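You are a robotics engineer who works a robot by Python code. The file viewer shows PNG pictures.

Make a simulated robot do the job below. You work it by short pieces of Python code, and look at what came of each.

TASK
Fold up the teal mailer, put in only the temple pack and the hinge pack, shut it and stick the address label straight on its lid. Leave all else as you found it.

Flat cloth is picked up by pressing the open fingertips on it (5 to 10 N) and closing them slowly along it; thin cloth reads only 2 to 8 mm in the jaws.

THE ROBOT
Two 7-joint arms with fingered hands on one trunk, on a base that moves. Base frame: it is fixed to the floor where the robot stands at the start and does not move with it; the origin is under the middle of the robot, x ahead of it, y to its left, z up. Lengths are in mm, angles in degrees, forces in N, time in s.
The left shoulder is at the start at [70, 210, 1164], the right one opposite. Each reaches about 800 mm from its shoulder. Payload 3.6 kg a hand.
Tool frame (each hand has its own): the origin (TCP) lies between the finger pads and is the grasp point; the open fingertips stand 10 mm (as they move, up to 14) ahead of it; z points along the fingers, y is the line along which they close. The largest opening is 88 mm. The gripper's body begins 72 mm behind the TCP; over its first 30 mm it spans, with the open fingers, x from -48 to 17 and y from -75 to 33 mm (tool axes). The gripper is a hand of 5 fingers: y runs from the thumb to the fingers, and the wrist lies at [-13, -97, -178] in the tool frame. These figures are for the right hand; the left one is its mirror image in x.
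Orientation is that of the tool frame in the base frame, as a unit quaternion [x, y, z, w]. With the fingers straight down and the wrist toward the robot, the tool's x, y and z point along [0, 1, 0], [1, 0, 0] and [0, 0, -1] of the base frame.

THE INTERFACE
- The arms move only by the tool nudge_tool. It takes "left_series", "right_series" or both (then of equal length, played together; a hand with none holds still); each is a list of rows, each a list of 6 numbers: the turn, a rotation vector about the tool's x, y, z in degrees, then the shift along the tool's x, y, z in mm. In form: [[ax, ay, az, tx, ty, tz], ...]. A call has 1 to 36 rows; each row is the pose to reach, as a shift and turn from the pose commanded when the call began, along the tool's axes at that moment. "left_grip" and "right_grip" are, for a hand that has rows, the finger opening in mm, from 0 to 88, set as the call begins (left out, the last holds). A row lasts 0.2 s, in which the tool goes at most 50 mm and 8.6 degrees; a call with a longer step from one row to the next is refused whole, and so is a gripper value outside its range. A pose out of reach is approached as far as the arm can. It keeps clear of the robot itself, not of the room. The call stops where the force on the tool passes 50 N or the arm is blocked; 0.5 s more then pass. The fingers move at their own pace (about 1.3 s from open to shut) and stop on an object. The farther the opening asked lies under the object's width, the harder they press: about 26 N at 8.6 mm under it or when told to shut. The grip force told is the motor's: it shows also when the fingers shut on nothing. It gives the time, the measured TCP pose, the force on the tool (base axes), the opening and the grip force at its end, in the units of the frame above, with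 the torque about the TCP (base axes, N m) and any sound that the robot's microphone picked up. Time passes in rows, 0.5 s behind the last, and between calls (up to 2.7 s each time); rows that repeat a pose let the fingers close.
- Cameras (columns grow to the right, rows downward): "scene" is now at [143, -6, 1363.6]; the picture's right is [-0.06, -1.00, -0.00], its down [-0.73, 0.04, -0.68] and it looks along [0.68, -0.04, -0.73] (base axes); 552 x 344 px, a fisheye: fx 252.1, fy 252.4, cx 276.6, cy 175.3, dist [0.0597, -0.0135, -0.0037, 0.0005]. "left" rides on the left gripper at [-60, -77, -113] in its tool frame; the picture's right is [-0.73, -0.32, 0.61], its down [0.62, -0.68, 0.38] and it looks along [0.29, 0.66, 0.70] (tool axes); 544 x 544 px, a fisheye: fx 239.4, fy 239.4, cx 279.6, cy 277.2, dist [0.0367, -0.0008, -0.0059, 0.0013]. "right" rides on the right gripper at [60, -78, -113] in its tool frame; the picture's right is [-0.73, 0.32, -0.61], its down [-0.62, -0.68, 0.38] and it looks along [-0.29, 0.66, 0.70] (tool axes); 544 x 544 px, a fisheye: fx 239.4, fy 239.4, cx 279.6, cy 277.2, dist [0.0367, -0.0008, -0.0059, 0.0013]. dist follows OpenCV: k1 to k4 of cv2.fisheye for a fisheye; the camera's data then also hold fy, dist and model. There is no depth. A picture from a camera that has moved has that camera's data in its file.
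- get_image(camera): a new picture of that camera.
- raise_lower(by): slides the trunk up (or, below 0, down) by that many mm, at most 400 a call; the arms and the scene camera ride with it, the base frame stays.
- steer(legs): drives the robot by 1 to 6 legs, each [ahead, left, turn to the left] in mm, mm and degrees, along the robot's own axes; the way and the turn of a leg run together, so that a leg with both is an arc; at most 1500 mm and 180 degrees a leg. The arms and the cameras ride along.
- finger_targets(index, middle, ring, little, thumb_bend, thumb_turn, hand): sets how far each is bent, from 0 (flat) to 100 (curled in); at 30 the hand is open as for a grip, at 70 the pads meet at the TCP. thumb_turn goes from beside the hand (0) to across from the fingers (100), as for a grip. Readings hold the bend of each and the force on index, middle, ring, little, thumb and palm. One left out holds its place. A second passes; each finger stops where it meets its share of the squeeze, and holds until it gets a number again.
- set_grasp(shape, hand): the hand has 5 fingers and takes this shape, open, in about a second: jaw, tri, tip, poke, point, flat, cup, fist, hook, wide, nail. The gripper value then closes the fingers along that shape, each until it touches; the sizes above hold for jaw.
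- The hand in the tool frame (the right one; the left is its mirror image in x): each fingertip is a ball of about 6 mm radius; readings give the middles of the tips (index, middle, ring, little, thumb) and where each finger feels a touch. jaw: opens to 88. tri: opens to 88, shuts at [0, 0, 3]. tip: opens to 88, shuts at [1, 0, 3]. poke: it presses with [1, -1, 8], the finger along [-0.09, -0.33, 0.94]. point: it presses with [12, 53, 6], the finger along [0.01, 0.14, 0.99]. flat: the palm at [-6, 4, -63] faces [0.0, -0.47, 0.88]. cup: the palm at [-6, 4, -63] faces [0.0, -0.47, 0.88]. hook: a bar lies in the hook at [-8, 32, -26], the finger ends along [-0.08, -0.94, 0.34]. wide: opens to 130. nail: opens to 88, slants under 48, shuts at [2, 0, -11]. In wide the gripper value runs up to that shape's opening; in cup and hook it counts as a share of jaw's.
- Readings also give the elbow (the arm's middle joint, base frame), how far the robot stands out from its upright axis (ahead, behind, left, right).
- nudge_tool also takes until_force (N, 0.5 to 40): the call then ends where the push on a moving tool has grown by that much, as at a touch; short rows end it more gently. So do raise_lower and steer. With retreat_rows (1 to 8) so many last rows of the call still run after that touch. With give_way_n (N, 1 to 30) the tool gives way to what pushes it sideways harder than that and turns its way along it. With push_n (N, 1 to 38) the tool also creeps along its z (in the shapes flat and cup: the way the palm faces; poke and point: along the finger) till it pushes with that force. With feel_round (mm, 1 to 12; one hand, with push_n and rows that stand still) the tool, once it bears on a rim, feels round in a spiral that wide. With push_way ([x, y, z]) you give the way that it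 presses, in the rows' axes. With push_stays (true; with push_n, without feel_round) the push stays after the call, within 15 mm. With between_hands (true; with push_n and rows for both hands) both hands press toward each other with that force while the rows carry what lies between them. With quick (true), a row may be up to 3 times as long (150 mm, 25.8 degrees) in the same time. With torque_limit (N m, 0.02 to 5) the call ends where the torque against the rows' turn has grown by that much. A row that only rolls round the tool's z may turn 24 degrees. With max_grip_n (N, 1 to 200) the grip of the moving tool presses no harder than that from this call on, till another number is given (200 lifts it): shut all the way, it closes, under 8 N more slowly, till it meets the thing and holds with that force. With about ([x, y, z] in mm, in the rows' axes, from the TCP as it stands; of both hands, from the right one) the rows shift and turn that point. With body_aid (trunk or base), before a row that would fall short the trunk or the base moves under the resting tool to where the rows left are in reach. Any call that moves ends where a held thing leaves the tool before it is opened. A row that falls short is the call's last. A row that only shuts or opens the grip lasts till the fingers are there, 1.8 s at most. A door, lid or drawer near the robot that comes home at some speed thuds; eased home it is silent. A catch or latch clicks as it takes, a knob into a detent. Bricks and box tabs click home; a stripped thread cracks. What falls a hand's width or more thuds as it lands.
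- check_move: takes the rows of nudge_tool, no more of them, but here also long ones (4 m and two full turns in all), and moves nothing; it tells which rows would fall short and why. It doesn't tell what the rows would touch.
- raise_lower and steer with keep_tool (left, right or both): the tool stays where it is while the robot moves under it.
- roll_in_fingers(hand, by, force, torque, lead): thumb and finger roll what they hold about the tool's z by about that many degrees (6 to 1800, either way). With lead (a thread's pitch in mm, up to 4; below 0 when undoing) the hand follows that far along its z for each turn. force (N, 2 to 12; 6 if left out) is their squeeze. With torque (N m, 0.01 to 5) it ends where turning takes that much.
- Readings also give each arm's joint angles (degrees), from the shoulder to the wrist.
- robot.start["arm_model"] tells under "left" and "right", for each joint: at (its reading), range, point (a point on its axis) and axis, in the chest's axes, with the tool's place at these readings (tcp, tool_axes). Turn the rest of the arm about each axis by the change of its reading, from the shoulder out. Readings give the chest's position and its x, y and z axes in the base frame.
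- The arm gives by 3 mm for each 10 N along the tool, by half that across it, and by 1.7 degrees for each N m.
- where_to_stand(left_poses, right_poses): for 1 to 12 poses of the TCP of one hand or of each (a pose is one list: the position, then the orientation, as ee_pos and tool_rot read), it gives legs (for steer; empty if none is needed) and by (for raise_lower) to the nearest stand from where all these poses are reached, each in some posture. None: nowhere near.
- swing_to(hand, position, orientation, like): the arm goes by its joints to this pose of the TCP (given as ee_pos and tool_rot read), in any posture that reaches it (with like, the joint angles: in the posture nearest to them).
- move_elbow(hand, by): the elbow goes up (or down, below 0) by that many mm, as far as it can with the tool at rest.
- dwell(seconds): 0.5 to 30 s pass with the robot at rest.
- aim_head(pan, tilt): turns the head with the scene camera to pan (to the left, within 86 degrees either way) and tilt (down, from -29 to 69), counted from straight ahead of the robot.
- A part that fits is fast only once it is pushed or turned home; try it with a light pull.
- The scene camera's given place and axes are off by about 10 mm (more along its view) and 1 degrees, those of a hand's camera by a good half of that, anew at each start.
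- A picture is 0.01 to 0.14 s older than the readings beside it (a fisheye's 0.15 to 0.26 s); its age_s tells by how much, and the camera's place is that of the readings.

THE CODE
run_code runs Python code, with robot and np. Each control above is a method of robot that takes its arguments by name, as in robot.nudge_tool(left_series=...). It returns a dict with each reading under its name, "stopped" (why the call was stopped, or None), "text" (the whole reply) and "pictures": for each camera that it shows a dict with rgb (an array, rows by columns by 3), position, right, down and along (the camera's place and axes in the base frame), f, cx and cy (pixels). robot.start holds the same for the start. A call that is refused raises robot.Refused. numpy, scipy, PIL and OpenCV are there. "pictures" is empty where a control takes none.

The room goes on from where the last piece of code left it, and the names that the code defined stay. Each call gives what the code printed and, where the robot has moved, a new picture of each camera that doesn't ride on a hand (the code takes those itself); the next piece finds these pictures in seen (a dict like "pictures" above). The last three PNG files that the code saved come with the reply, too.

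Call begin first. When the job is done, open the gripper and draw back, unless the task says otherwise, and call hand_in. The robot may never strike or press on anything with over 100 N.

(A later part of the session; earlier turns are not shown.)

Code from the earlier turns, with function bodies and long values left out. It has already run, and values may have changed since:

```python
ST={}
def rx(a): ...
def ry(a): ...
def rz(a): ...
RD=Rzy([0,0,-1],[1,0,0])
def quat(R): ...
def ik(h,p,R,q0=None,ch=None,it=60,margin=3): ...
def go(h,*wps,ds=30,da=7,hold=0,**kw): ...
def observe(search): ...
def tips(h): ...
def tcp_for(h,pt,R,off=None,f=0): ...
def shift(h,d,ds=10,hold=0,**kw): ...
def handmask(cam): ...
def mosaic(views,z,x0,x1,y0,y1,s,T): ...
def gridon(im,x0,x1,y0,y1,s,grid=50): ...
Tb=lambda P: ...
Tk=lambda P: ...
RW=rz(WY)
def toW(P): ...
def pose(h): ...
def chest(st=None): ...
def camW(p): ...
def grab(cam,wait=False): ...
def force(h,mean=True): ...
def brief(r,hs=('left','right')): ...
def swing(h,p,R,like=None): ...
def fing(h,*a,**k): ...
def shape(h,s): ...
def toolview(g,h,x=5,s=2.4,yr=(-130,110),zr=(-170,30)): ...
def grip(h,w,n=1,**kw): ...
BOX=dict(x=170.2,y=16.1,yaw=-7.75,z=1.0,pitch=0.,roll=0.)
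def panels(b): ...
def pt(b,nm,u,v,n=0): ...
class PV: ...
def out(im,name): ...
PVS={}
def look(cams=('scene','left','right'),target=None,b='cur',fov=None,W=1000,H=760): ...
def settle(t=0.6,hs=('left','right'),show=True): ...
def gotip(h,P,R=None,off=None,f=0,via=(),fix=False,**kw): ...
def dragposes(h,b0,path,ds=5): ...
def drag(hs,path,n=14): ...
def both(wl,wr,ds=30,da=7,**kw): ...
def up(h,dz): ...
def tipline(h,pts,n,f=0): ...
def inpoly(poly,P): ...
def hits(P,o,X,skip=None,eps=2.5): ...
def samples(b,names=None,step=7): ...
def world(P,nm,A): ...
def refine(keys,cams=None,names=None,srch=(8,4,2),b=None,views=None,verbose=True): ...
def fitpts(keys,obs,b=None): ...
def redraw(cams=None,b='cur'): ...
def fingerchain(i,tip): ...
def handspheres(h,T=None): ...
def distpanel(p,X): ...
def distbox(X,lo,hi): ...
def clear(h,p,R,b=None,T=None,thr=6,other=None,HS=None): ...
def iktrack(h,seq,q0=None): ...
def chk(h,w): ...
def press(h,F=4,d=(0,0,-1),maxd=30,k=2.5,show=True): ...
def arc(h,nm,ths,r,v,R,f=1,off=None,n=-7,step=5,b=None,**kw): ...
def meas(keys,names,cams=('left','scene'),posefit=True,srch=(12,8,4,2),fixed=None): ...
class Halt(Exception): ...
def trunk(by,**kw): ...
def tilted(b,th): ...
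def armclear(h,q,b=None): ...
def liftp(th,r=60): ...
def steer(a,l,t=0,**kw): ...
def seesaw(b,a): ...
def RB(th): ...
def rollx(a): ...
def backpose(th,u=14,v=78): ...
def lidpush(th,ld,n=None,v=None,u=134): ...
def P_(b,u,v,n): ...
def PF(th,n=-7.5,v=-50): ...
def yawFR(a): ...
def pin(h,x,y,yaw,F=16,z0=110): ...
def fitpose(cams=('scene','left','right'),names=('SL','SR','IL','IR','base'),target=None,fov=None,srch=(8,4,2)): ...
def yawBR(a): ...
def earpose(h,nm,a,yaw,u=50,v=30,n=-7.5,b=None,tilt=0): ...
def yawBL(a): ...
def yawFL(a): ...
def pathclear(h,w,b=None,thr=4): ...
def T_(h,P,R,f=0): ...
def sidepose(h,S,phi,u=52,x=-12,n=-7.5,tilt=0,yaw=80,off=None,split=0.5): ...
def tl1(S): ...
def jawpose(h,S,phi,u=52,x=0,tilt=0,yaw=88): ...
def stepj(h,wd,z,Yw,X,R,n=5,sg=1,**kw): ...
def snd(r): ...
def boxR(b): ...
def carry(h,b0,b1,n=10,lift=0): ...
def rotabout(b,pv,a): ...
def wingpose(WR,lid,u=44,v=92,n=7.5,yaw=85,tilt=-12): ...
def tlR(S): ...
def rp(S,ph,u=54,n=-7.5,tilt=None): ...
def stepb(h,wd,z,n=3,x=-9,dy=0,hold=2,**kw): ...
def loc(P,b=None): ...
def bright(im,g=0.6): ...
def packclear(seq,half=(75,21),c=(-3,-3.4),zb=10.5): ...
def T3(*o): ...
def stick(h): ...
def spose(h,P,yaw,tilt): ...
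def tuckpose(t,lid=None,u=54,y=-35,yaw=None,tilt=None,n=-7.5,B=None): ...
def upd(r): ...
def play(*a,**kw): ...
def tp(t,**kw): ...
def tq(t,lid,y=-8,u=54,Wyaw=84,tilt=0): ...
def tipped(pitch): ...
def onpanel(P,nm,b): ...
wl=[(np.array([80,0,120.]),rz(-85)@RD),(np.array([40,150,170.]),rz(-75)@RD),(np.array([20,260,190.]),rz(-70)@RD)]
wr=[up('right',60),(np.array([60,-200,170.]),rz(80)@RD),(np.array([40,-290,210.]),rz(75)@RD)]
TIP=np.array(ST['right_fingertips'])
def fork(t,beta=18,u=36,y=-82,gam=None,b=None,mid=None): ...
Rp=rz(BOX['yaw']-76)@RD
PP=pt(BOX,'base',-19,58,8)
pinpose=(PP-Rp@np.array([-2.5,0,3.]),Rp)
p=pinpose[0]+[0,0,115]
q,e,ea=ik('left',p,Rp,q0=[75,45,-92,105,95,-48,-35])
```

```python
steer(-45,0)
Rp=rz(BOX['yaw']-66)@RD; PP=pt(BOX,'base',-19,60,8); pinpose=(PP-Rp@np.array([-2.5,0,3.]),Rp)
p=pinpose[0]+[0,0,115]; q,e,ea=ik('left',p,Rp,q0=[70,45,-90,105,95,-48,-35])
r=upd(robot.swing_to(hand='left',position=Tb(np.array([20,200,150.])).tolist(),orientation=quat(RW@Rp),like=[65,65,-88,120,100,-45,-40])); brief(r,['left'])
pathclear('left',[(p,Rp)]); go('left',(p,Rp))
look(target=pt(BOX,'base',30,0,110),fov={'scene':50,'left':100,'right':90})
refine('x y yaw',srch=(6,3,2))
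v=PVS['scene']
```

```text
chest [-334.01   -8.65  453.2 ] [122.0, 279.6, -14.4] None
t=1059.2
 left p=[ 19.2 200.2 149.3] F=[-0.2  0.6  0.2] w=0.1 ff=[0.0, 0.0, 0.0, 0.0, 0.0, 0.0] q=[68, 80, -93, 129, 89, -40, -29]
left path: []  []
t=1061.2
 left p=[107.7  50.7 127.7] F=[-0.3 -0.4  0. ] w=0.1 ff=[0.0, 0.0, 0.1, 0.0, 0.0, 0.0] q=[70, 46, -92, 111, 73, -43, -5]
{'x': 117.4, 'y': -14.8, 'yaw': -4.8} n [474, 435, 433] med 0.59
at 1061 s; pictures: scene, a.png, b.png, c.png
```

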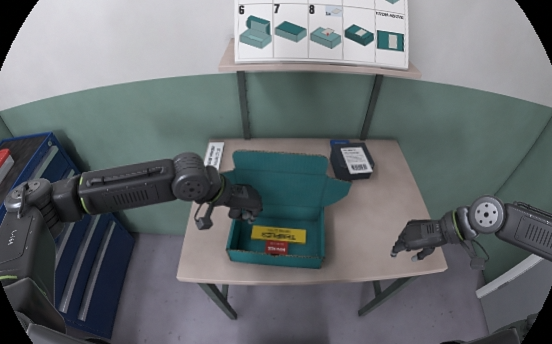

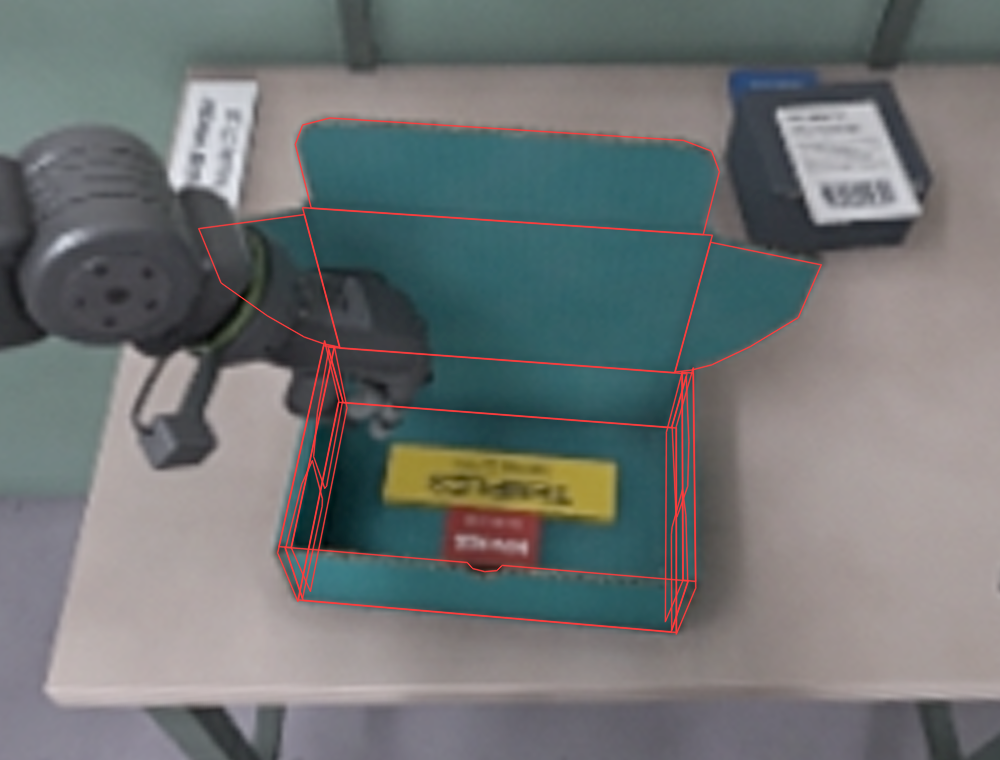

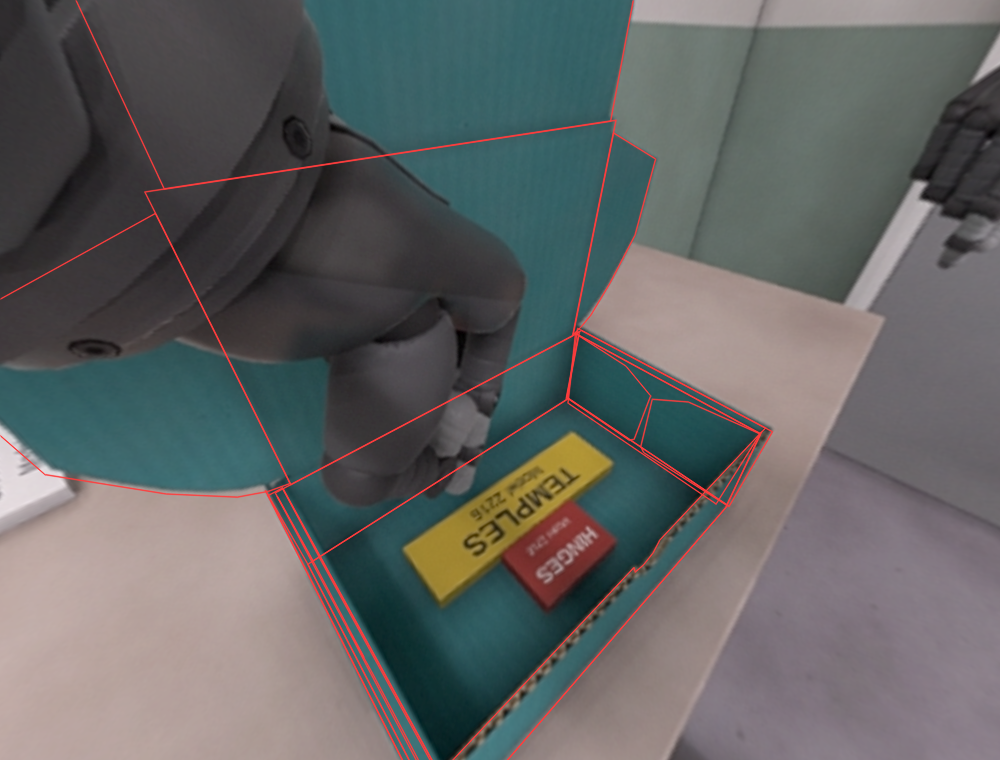

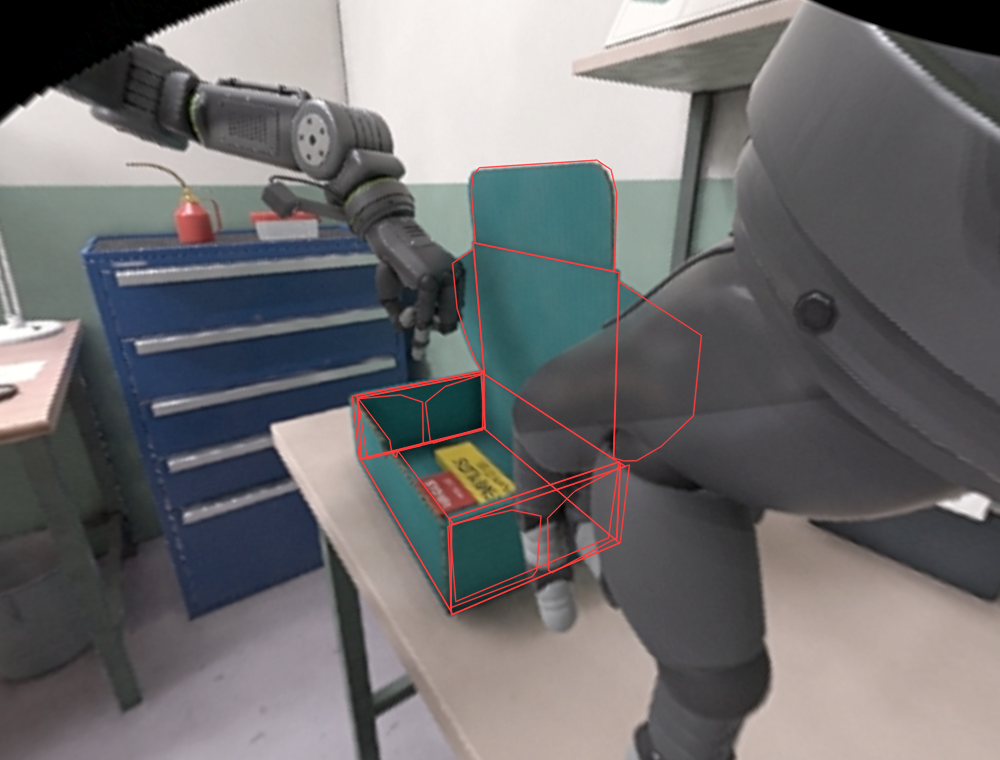

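```python
Rp=rz(BOX['yaw']-66)@RD; PP=pt(BOX,'base',-21,60,17)
go('left',(PP-Rp@np.array([-1.5,-1,2.5]),Rp),quiet=True); press('left',15)
def fk2(t,**kw):
    kw.setdefault('gam',np.interp(t,[0,95],[5,18])); kw.setdefault('y',-79); return fork(t,**kw)
x,b=fk2(0,beta=30,y=-150); xs=(np.array([60,-260,250.]),x[1])
q,e,ea=ik('right',*xs,q0=[63,70,-80,115,115,-50,130]); print(np.round(q),e,clear('right',*xs),ST['right_joint angles'],pose('right')[0])
go('right',(np.array([50,-290,215.]),rz(80)@ry(-10)@RD),quiet=True)
r=upd(robot.swing_to(hand='right',position=Tb(xs[0]).tolist(),orientation=quat(RW@xs[1]),like=q.tolist())); brief(r)
print(ST['right_fingertips'])
xi=fk2(0,beta=30)[0]; xo=fk2(0,beta=30,y=-135)[0]
pathclear('right',[xo,xi],thr=6); chk('right',[xo,xi]+[fk2(t)[0] for t in np.arange(0,111,10)])
```

```text
left pressing 12.0 tip [101.89  44.13   8.99] [12.3, 0.0, 0.0, 0.0, 0.1, 0.0]
[ 66.  80. -80. 102. 137. -78. 117.] 1.302446348448666e-13 [] [25.9, 92.7, -53.6, 126.1, 109.2, -40.7, -59.0] [  -6.6  -291.32  148.7 ]
t=1072.6
 left p=[104.6  43.2  11.2] F=[-0.9  1.3 14.3] w=0.1 ff=[13.9, 0.1, 0.1, 0.1, 0.0, 0.1] q=[58, 38, -96, 96, 66, -31, -10]
 right p=[  59.8 -260.1  250.4] F=[ 0.9 -0.4  0.2] w=35.9 ff=[0.0, 0.0, 0.1, 0.0, 0.0, 0.1] q=[62, 80, -75, 103, 136, -78, 118]
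  * left_touch: [[-4.0, 1.4, 9.7], None, None, None, None]
[[0.1, 24.2, 2.7], [-8.5, -2.9, -38.8], [-20.3, -5.8, -45.9], [-30.9, -6.1, -52.5], [0.4, -25.6, 2.9]]
right path: [['tuck/th3:5', 'tuck/idx3:6'], ['tuck/th3:5', 'tuck/idx3:6']]  [['tuck/mid2:2', 'tuck/th3:5', 'tuck/idx3:6']]
every row is in reach
at 1073 s; pictures: scene
```

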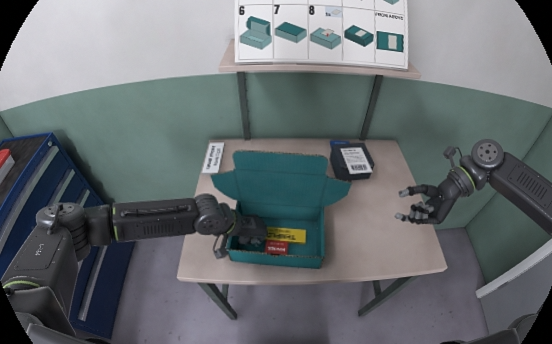

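```python
go('right',xo,quiet=True,hold=2)
look(target=pt(BOX,'tuck',20,-95,0),fov={'scene':25,'left':50,'right':80})
print([np.round(onpanel(t,'tuck',BOX),1) for t in tips('right')[[0,4]]],armclear('right',ST['right_joint angles']))
```

```text
[array([  16.6, -136.3,   13.7]), array([  59.6, -131.7,  -11. ])] ('shelf', 115)
at 1074 s; pictures: scene, a.png, b.png, c.png
```

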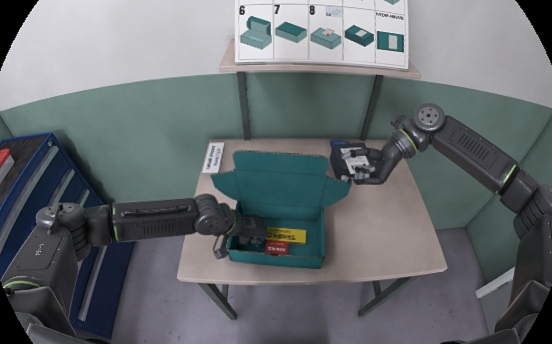

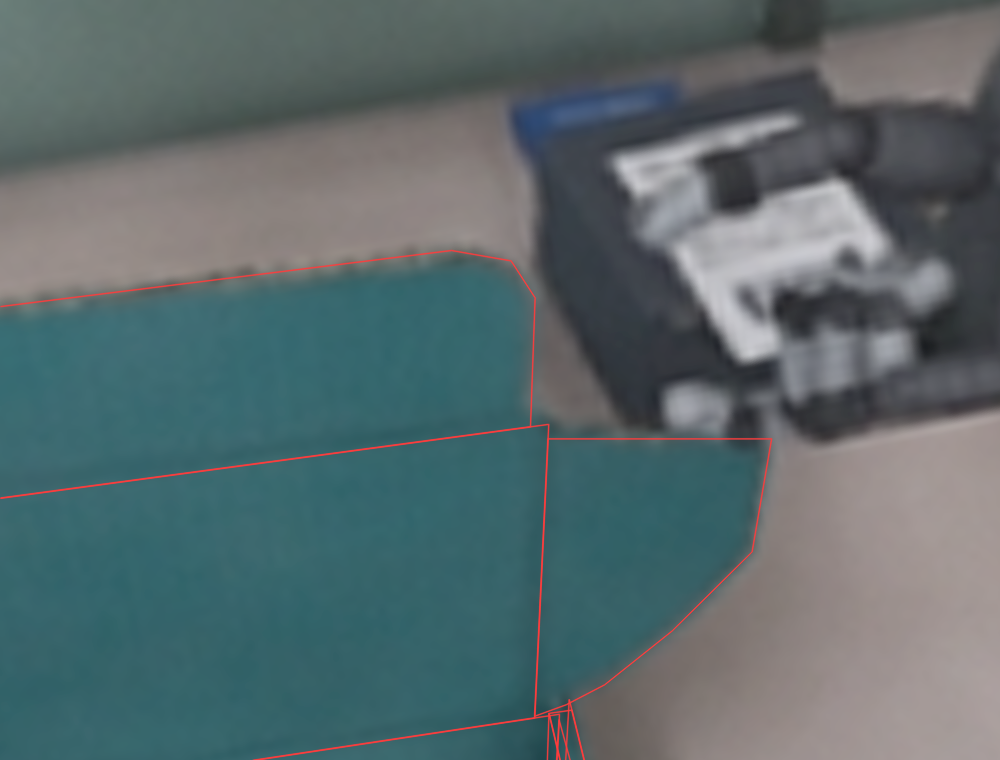

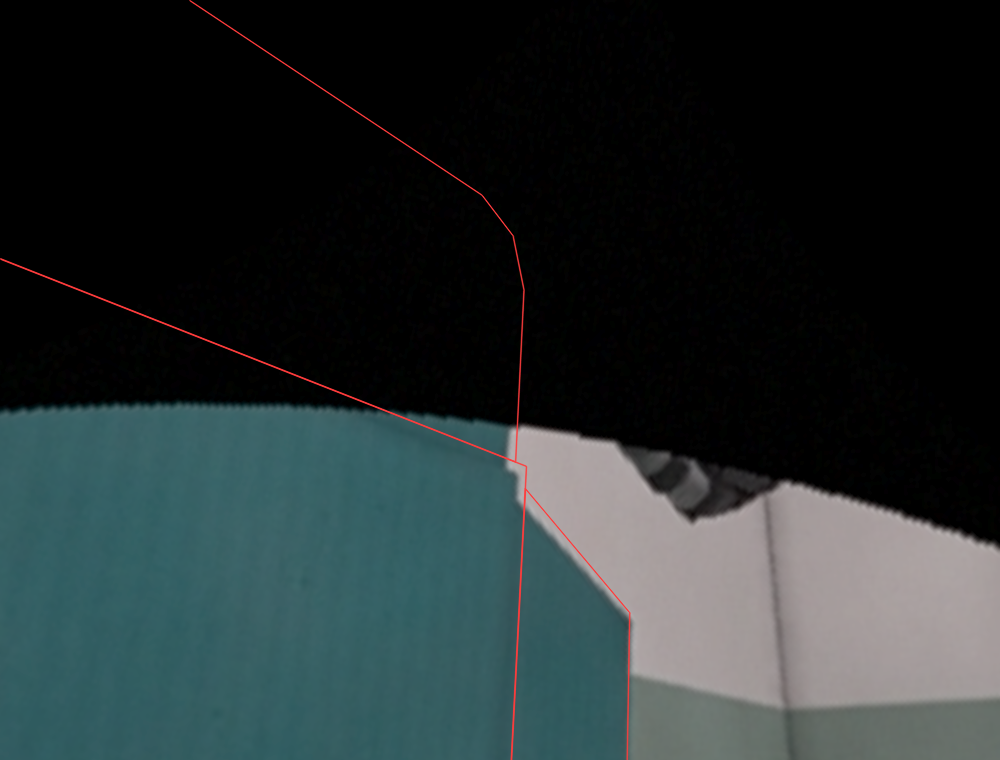

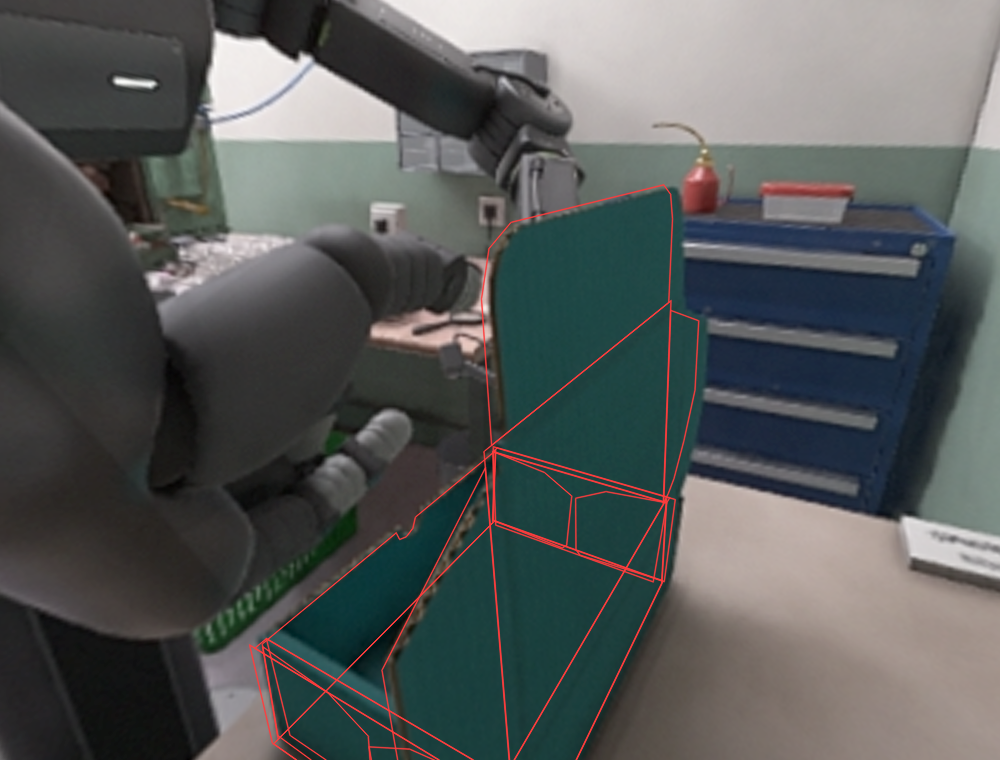

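```python
refine('x lid',srch=(4,2))
xi=fk2(0,beta=30)[0]; xo=fk2(0,beta=30,y=-125)[0]
r=go('right',xo,xi,until_force=3)
w=[fk2(0,beta=20)[0]]+[fk2(t)[0] for t in np.arange(5,56,5)]
r=go('right',*w,until_force=8)
settle()
BOX.update(tuck=40)
look(target=pt(BOX,'tuck',20,-40,0),fov={'scene':35,'left':80,'right':90})
refine('lid tuck',srch=(12,8,4,2))
redraw(['scene','left','right'])
```

```text
{'x': 117.8, 'lid': 0.5} n [489, 267, 179] med 0.69
t=1077.8
 right p=[ 169.7 -102.   253.8] F=[-0.8  0.5  0.2] w=35.9 ff=[0.0, 0.1, 0.0, 0.0, 0.1, 0.0] q=[70, 49, -77, 88, 129, -72, 134]
  * left_touch: [[-4.0, 2.7, 9.4], None, None, None, None]
t=1081.3
 right p=[139.  -99.  236.9] F=[-1.2  0.2  1.8] w=35.5 ff=[4.5, 0.0, 0.1, 0.0, 4.9, 0.1] q=[58, 65, -80, 126, 47, -31, 154]
  * left_touch: [[-4.2, 3.9, 8.9], None, None, None, None]
  * right_touch: [[6.2, 31.1, -16.1], None, None, None, [-5.7, -23.8, 3.0]]
t=1081.9
 left p=[103.8  44.8  12.5] Fm=[-1.4  2.1 15.2] w=0.1 ff=[14.8, 0.0, 0.1, 0.0, 0.0, 0.0] q=[58, 38, -96, 96, 66, -31, -10]
 right p=[139.2 -98.5 236.8] Fm=[-2.2  0.7  2.7] w=38.4 ff=[3.9, 0.1, 0.0, 0.0, 4.5, 0.0] q=[58, 64, -79, 126, 47, -31, 154]
  * left_touch: [[-4.7, 4.1, 8.9], None, None, None, None]
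  * right_touch: [[6.7, 32.0, -17.2], None, None, None, [-4.5, -23.6, 2.2]]
{'lid': 1.9, 'tuck': 36.1} n [461, 258, 167] med 0.5
at 1082 s; pictures: scene, a.png, b.png, c.png
```

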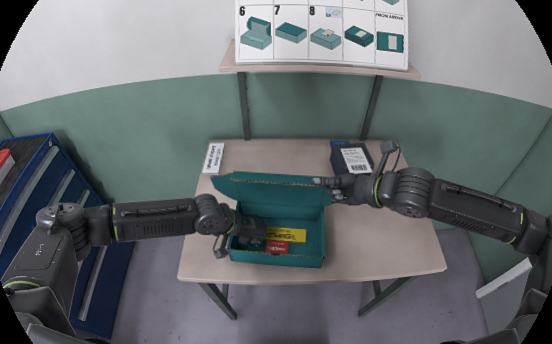

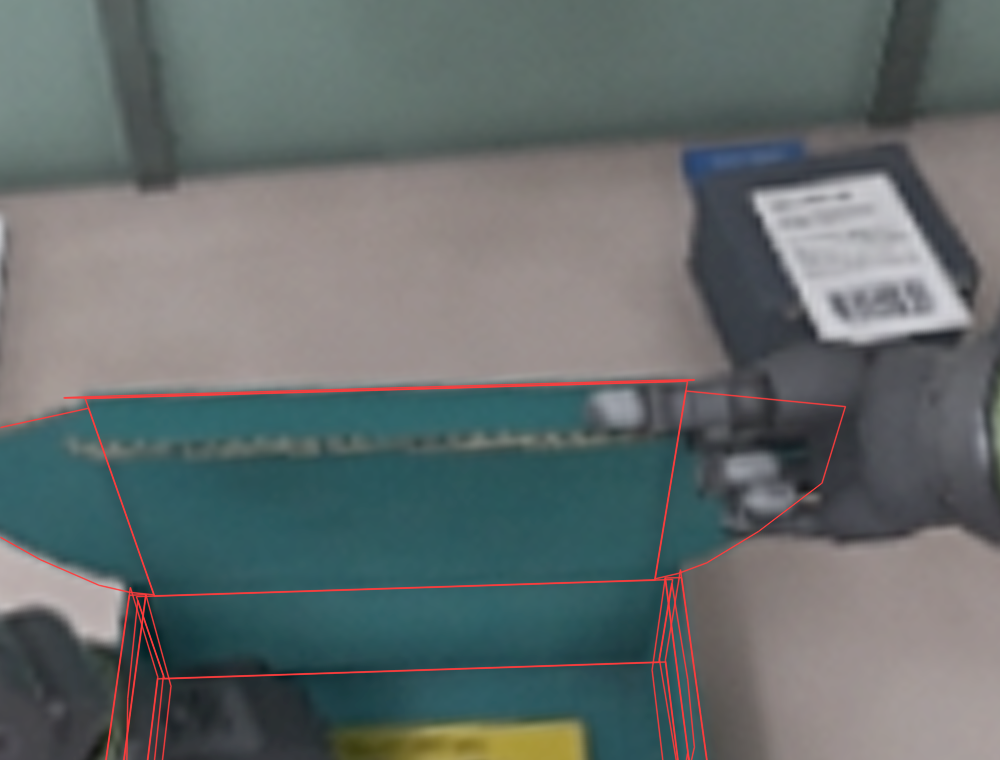

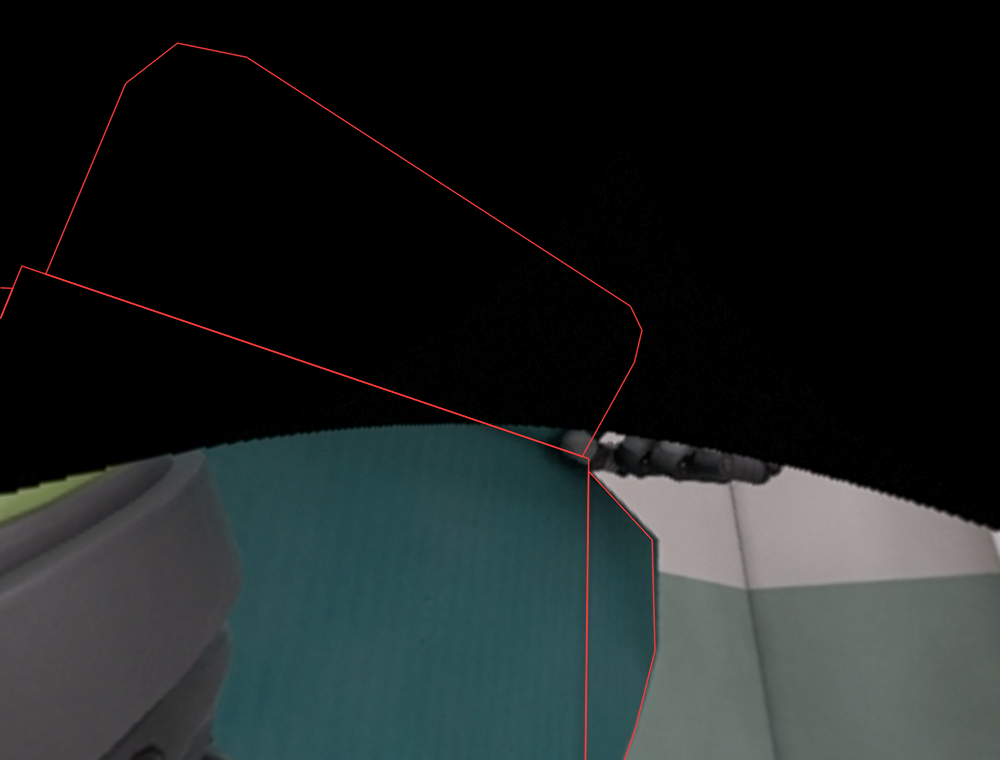

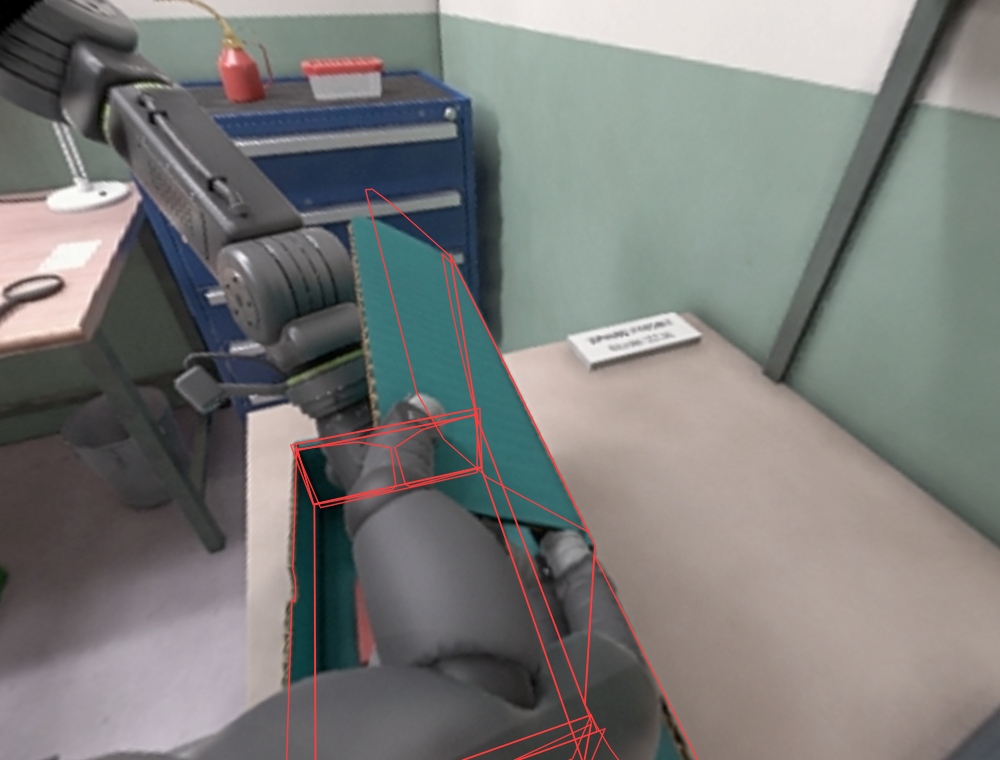

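```python
BOX.update(tuck=53); refine('tuck',srch=(6,3))
w=[fk2(t,u=35)[0] for t in np.arange(60,101,5)]
r=go('right',*w,until_force=8)
settle()
BOX.update(tuck=95)
look(target=pt(BOX,'tuck',20,-40,0),fov={'scene':35,'left':80,'right':90})
refine('lid tuck',srch=(8,4,2))
redraw(['scene','left','right'])
```

```text
{'tuck': 52.3} n [448, 311, 172] med 0.75
t=1084.4
 right p=[ 133.9 -101.1  208.7] F=[-1.5 -0.5  4.7] w=30.5 ff=[3.2, 0.1, 0.0, 0.0, 3.8, 0.0] q=[-4, 40, -29, 121, -24, -12, 147]
  * left_touch: [[-4.0, 3.2, 9.4], None, None, None, None]
  * right_touch: [[1.8, 32.3, -10.1], None, None, None, [0.4, -20.7, 2.6]]
t=1085.0
 left p=[104.2  44.   12.4] Fm=[-0.3  1.4 14.5] w=0.1 ff=[13.8, 0.0, 0.1, 0.0, 0.1, 0.1] q=[58, 38, -96, 96, 66, -31, -10]
 right p=[ 133.9 -101.2  208.5] Fm=[-1.6 -0.6  3.6] w=30.3 ff=[2.9, 0.0, 0.1, 0.0, 3.5, 0.0] q=[-4, 40, -29, 121, -24, -12, 147]
  * left_touch: [[-4.7, 2.8, 9.2], None, None, None, None]
  * right_touch: [[1.5, 31.9, -9.4], None, None, None, [0.6, -20.3, 2.9]]
{'lid': 2.8, 'tuck': 94.2} n [408, 310, 305] med 0.5
at 1085 s; pictures: scene, a.png, b.png, c.png
```

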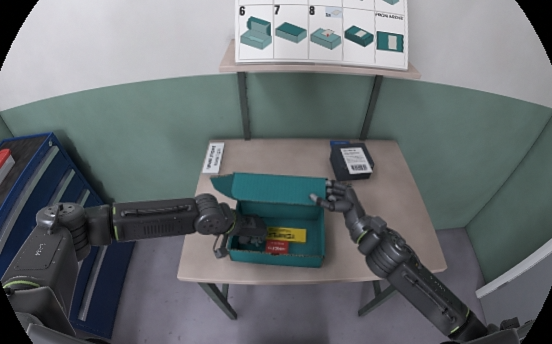

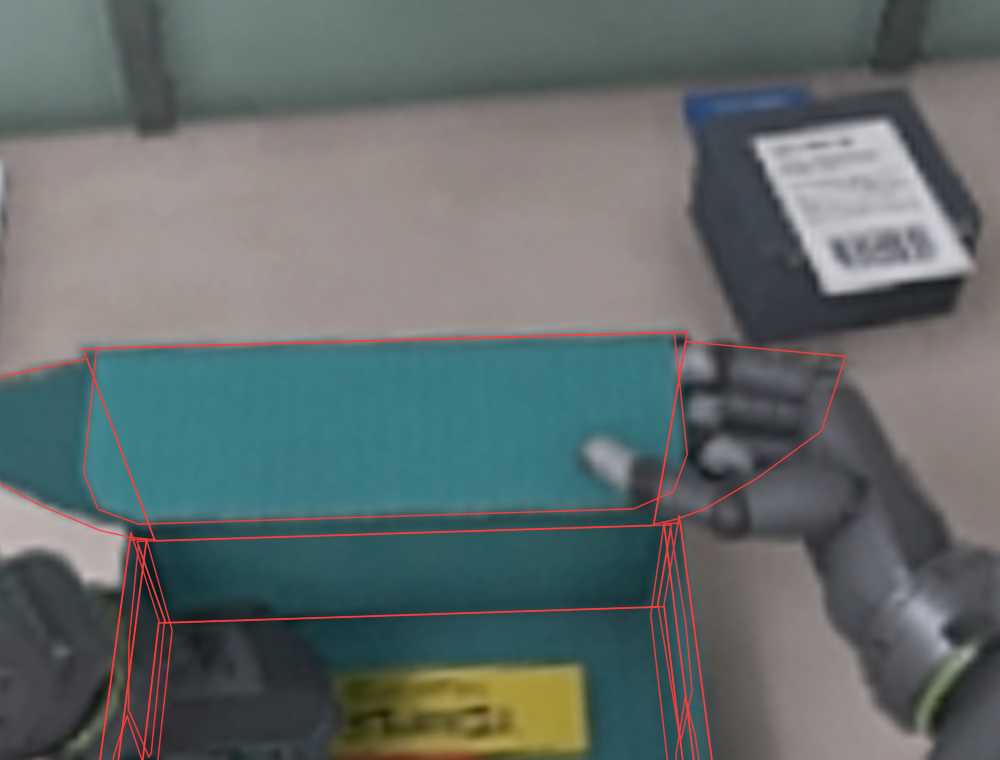

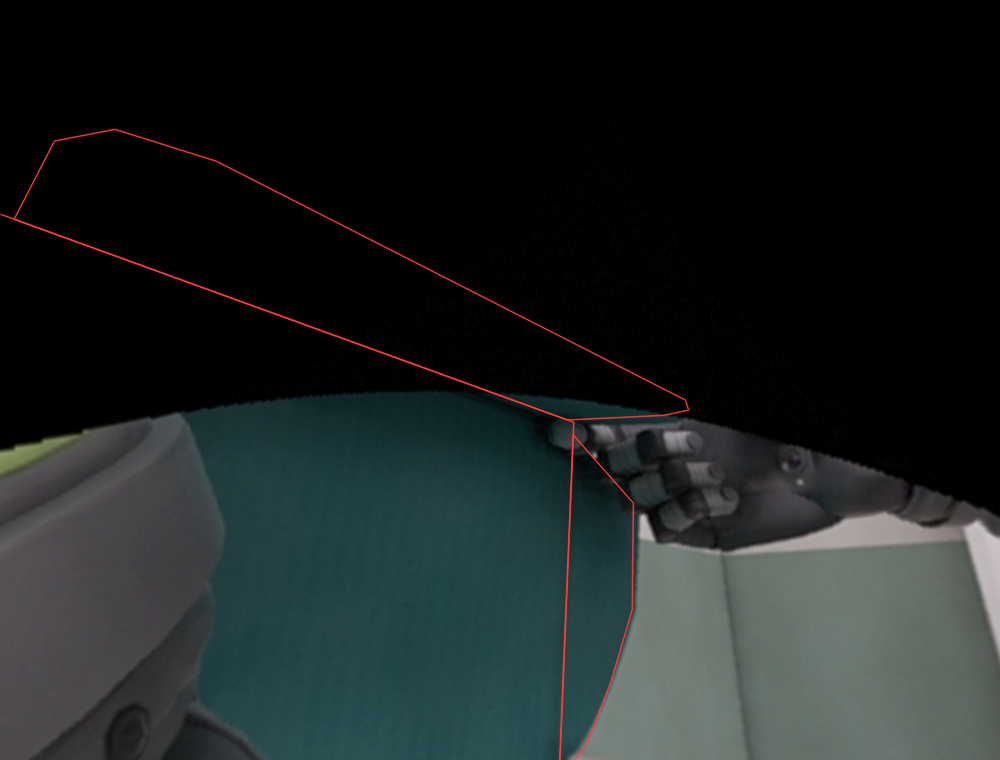

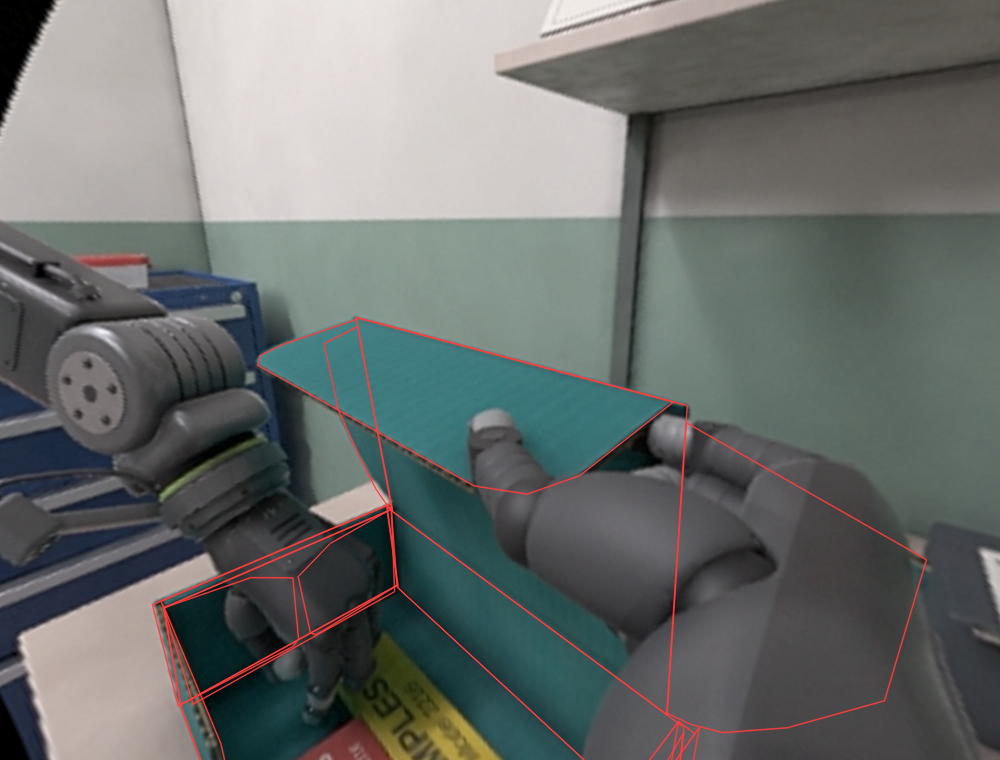

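```python
bb=dict(BOX,lid=0.8)
w=[fk2(t,u=35,b=bb)[0] for t in (90,80,72)]+[fk2(64,u=36,beta=27,b=bb)[0]]
r=go('right',*w,until_force=8,hold=1)
BOX.update(tuck=66,lid=1)
look(target=pt(BOX,'tuck',20,-40,0),fov={'scene':35,'left':80,'right':90})
refine('lid tuck',srch=(8,4,2))
redraw(['scene','left','right'])
print([np.round(onpanel(t,'tuck',BOX),1) for t in tips('right')[[0,4]]])
```

```text
t=1088.3
 right p=[136.6 -95.4 228.9] F=[-0.2 -0.4 -0.1] w=33.6 ff=[0.0, 0.0, 0.0, 0.0, 0.3, 0.1] q=[34, 59, -52, 127, 47, -42, 144]
  * left_touch: [[-6.2, -6.1, 6.5], None, None, None, None]
{'lid': 0.3, 'tuck': 64.4} n [423, 319, 176] med 0.5
[array([ 14.2, -80.4,  14.7]), array([ 56.6, -70.1,  -6.3])]
at 1088 s; pictures: scene, a.png, b.png, c.png
```

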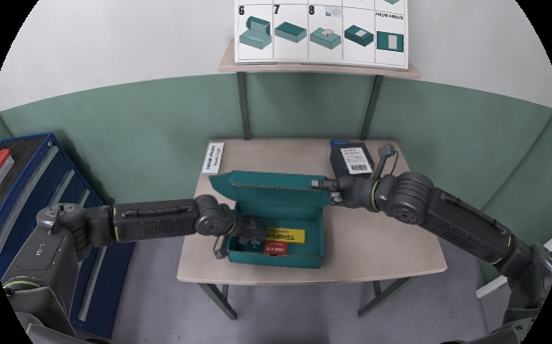

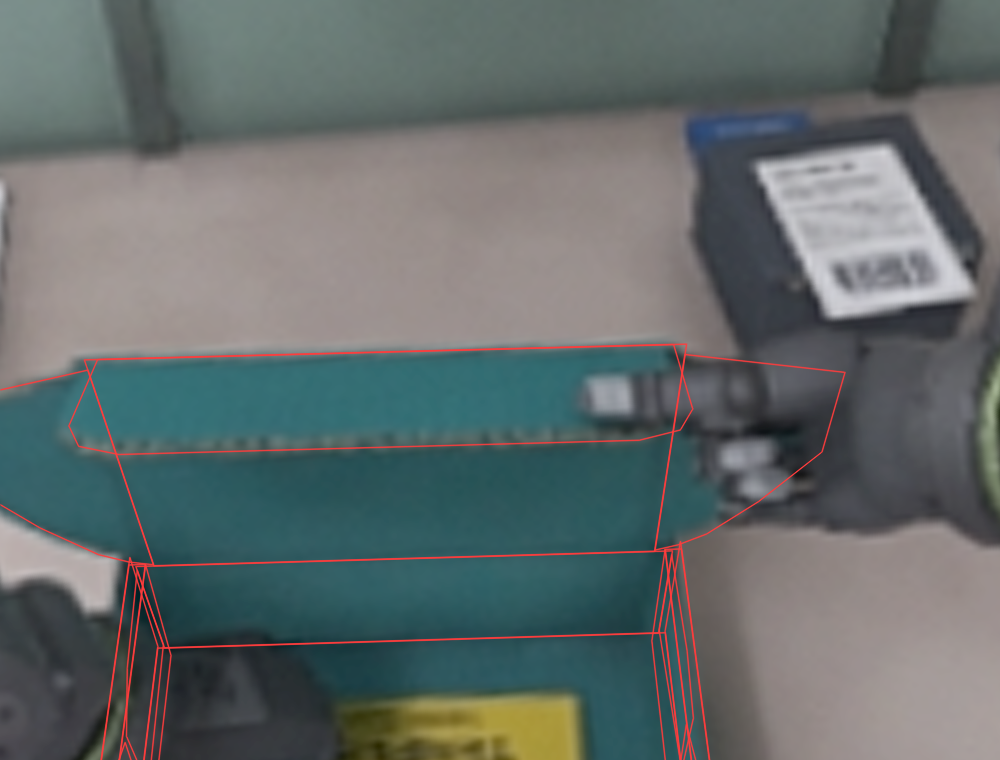

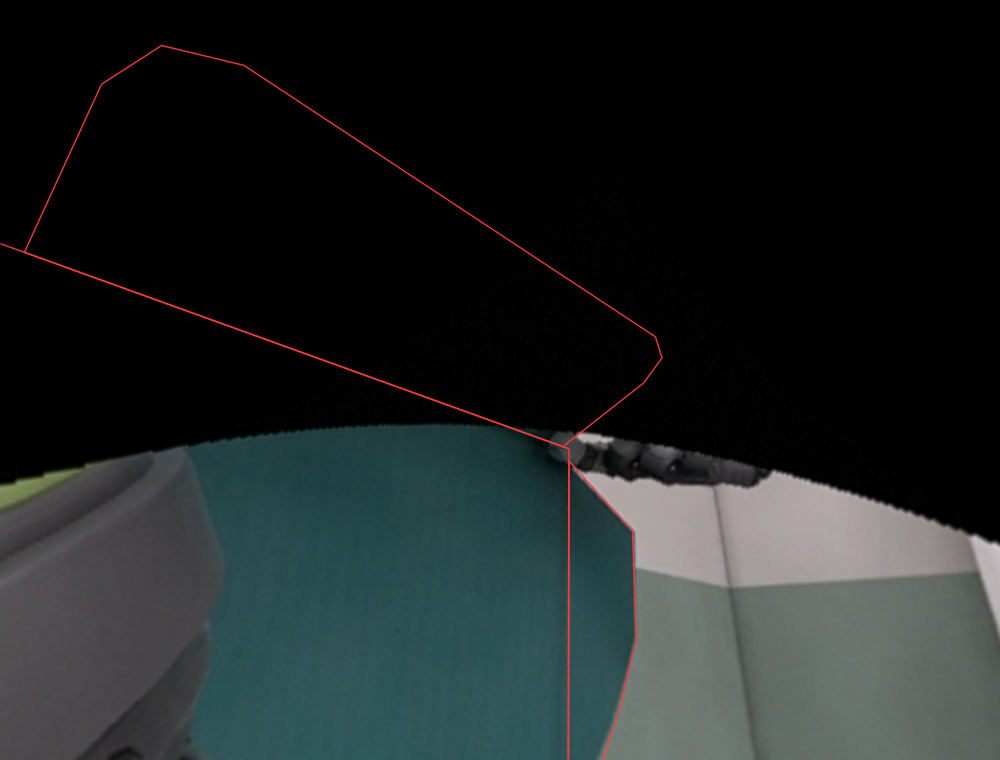

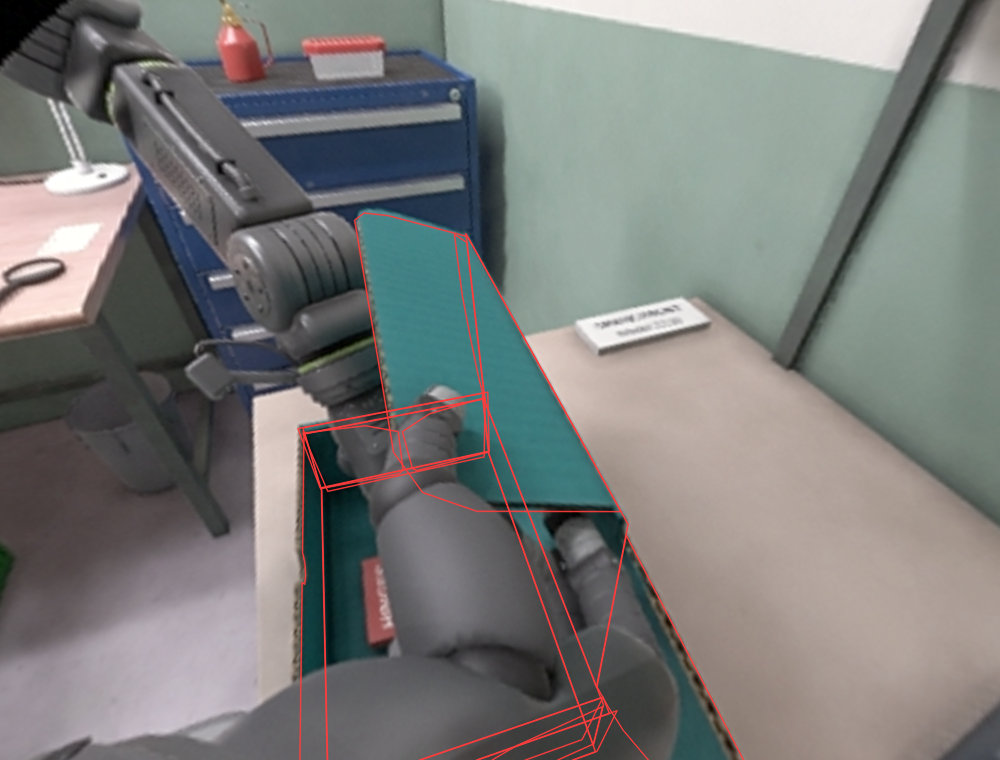

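```python
BOX.update(tuck=62.5)
w=[fk2(61,beta=30)[0],fk2(61,beta=30,y=-145)[0]]
p,R=w[-1]; w.append((p+[-45,-90,15],R))
pathclear('right',w,thr=3)
go('right',*w,quiet=True)
tgt=(np.array([70,-310,200.]),rz(85)@ry(-10)@RD)
q,e,ea=ik('right',*tgt,q0=[65,80,-88,115,110,-45,-55]); print(np.round(q),pose('right')[0])
r=upd(robot.swing_to(hand='right',position=Tb(tgt[0]).tolist(),orientation=quat(RW@tgt[1]),like=[65,80,-88,115,110,-45,-55])); brief(r)
r=play(Rr=[pose('right')],max_grip_n=200,quiet=True)
stick('right')
press('left',15,maxd=0)
look(target=pt(BOX,'base',30,-40,110),fov={'scene':45,'left':100,'right':90})
refine('x y yaw B lid tuck WR WL',srch=(6,3,2))
redraw(['scene','left','right'])
```

```text
right path: [['tuck/mid2:-1']]  []
[ 55.  81. -69. 104. 129. -63. -79.] [  88.7  -251.53  246.1 ]
t=1093.5
 left p=[105.3  44.5   9.3] F=[-0.  -0.2  8.1] w=0.1 ff=[8.4, 0.0, 0.0, 0.0, 0.0, 0.1] q=[58, 38, -97, 96, 66, -31, -10]
 right p=[  70.4 -309.5  200.2] F=[-0.6  0.6 -0.2] w=33.6 ff=[0.0, 0.1, 0.0, 0.0, 0.1, 0.0] q=[45, 81, -57, 104, 127, -64, -78]
  * left_touch: [[-6.3, -6.8, 6.0], None, None, None, None]
right [10.5, 77.0, -13.9]
left pressing 16.8 tip [99.39 46.58  8.19] [17.9, 0.1, 0.1, 0.0, 0.1, 0.0]
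{'x': 118.4, 'y': -14.2, 'yaw': -5.5, 'B': 92.9, 'lid': 0.3, 'tuck': 64.3, 'WR': -6.4, 'WL': 3.0} n [508, 295, 324] med 0.52
at 1102 s; pictures: scene, a.png, b.png, c.png
```

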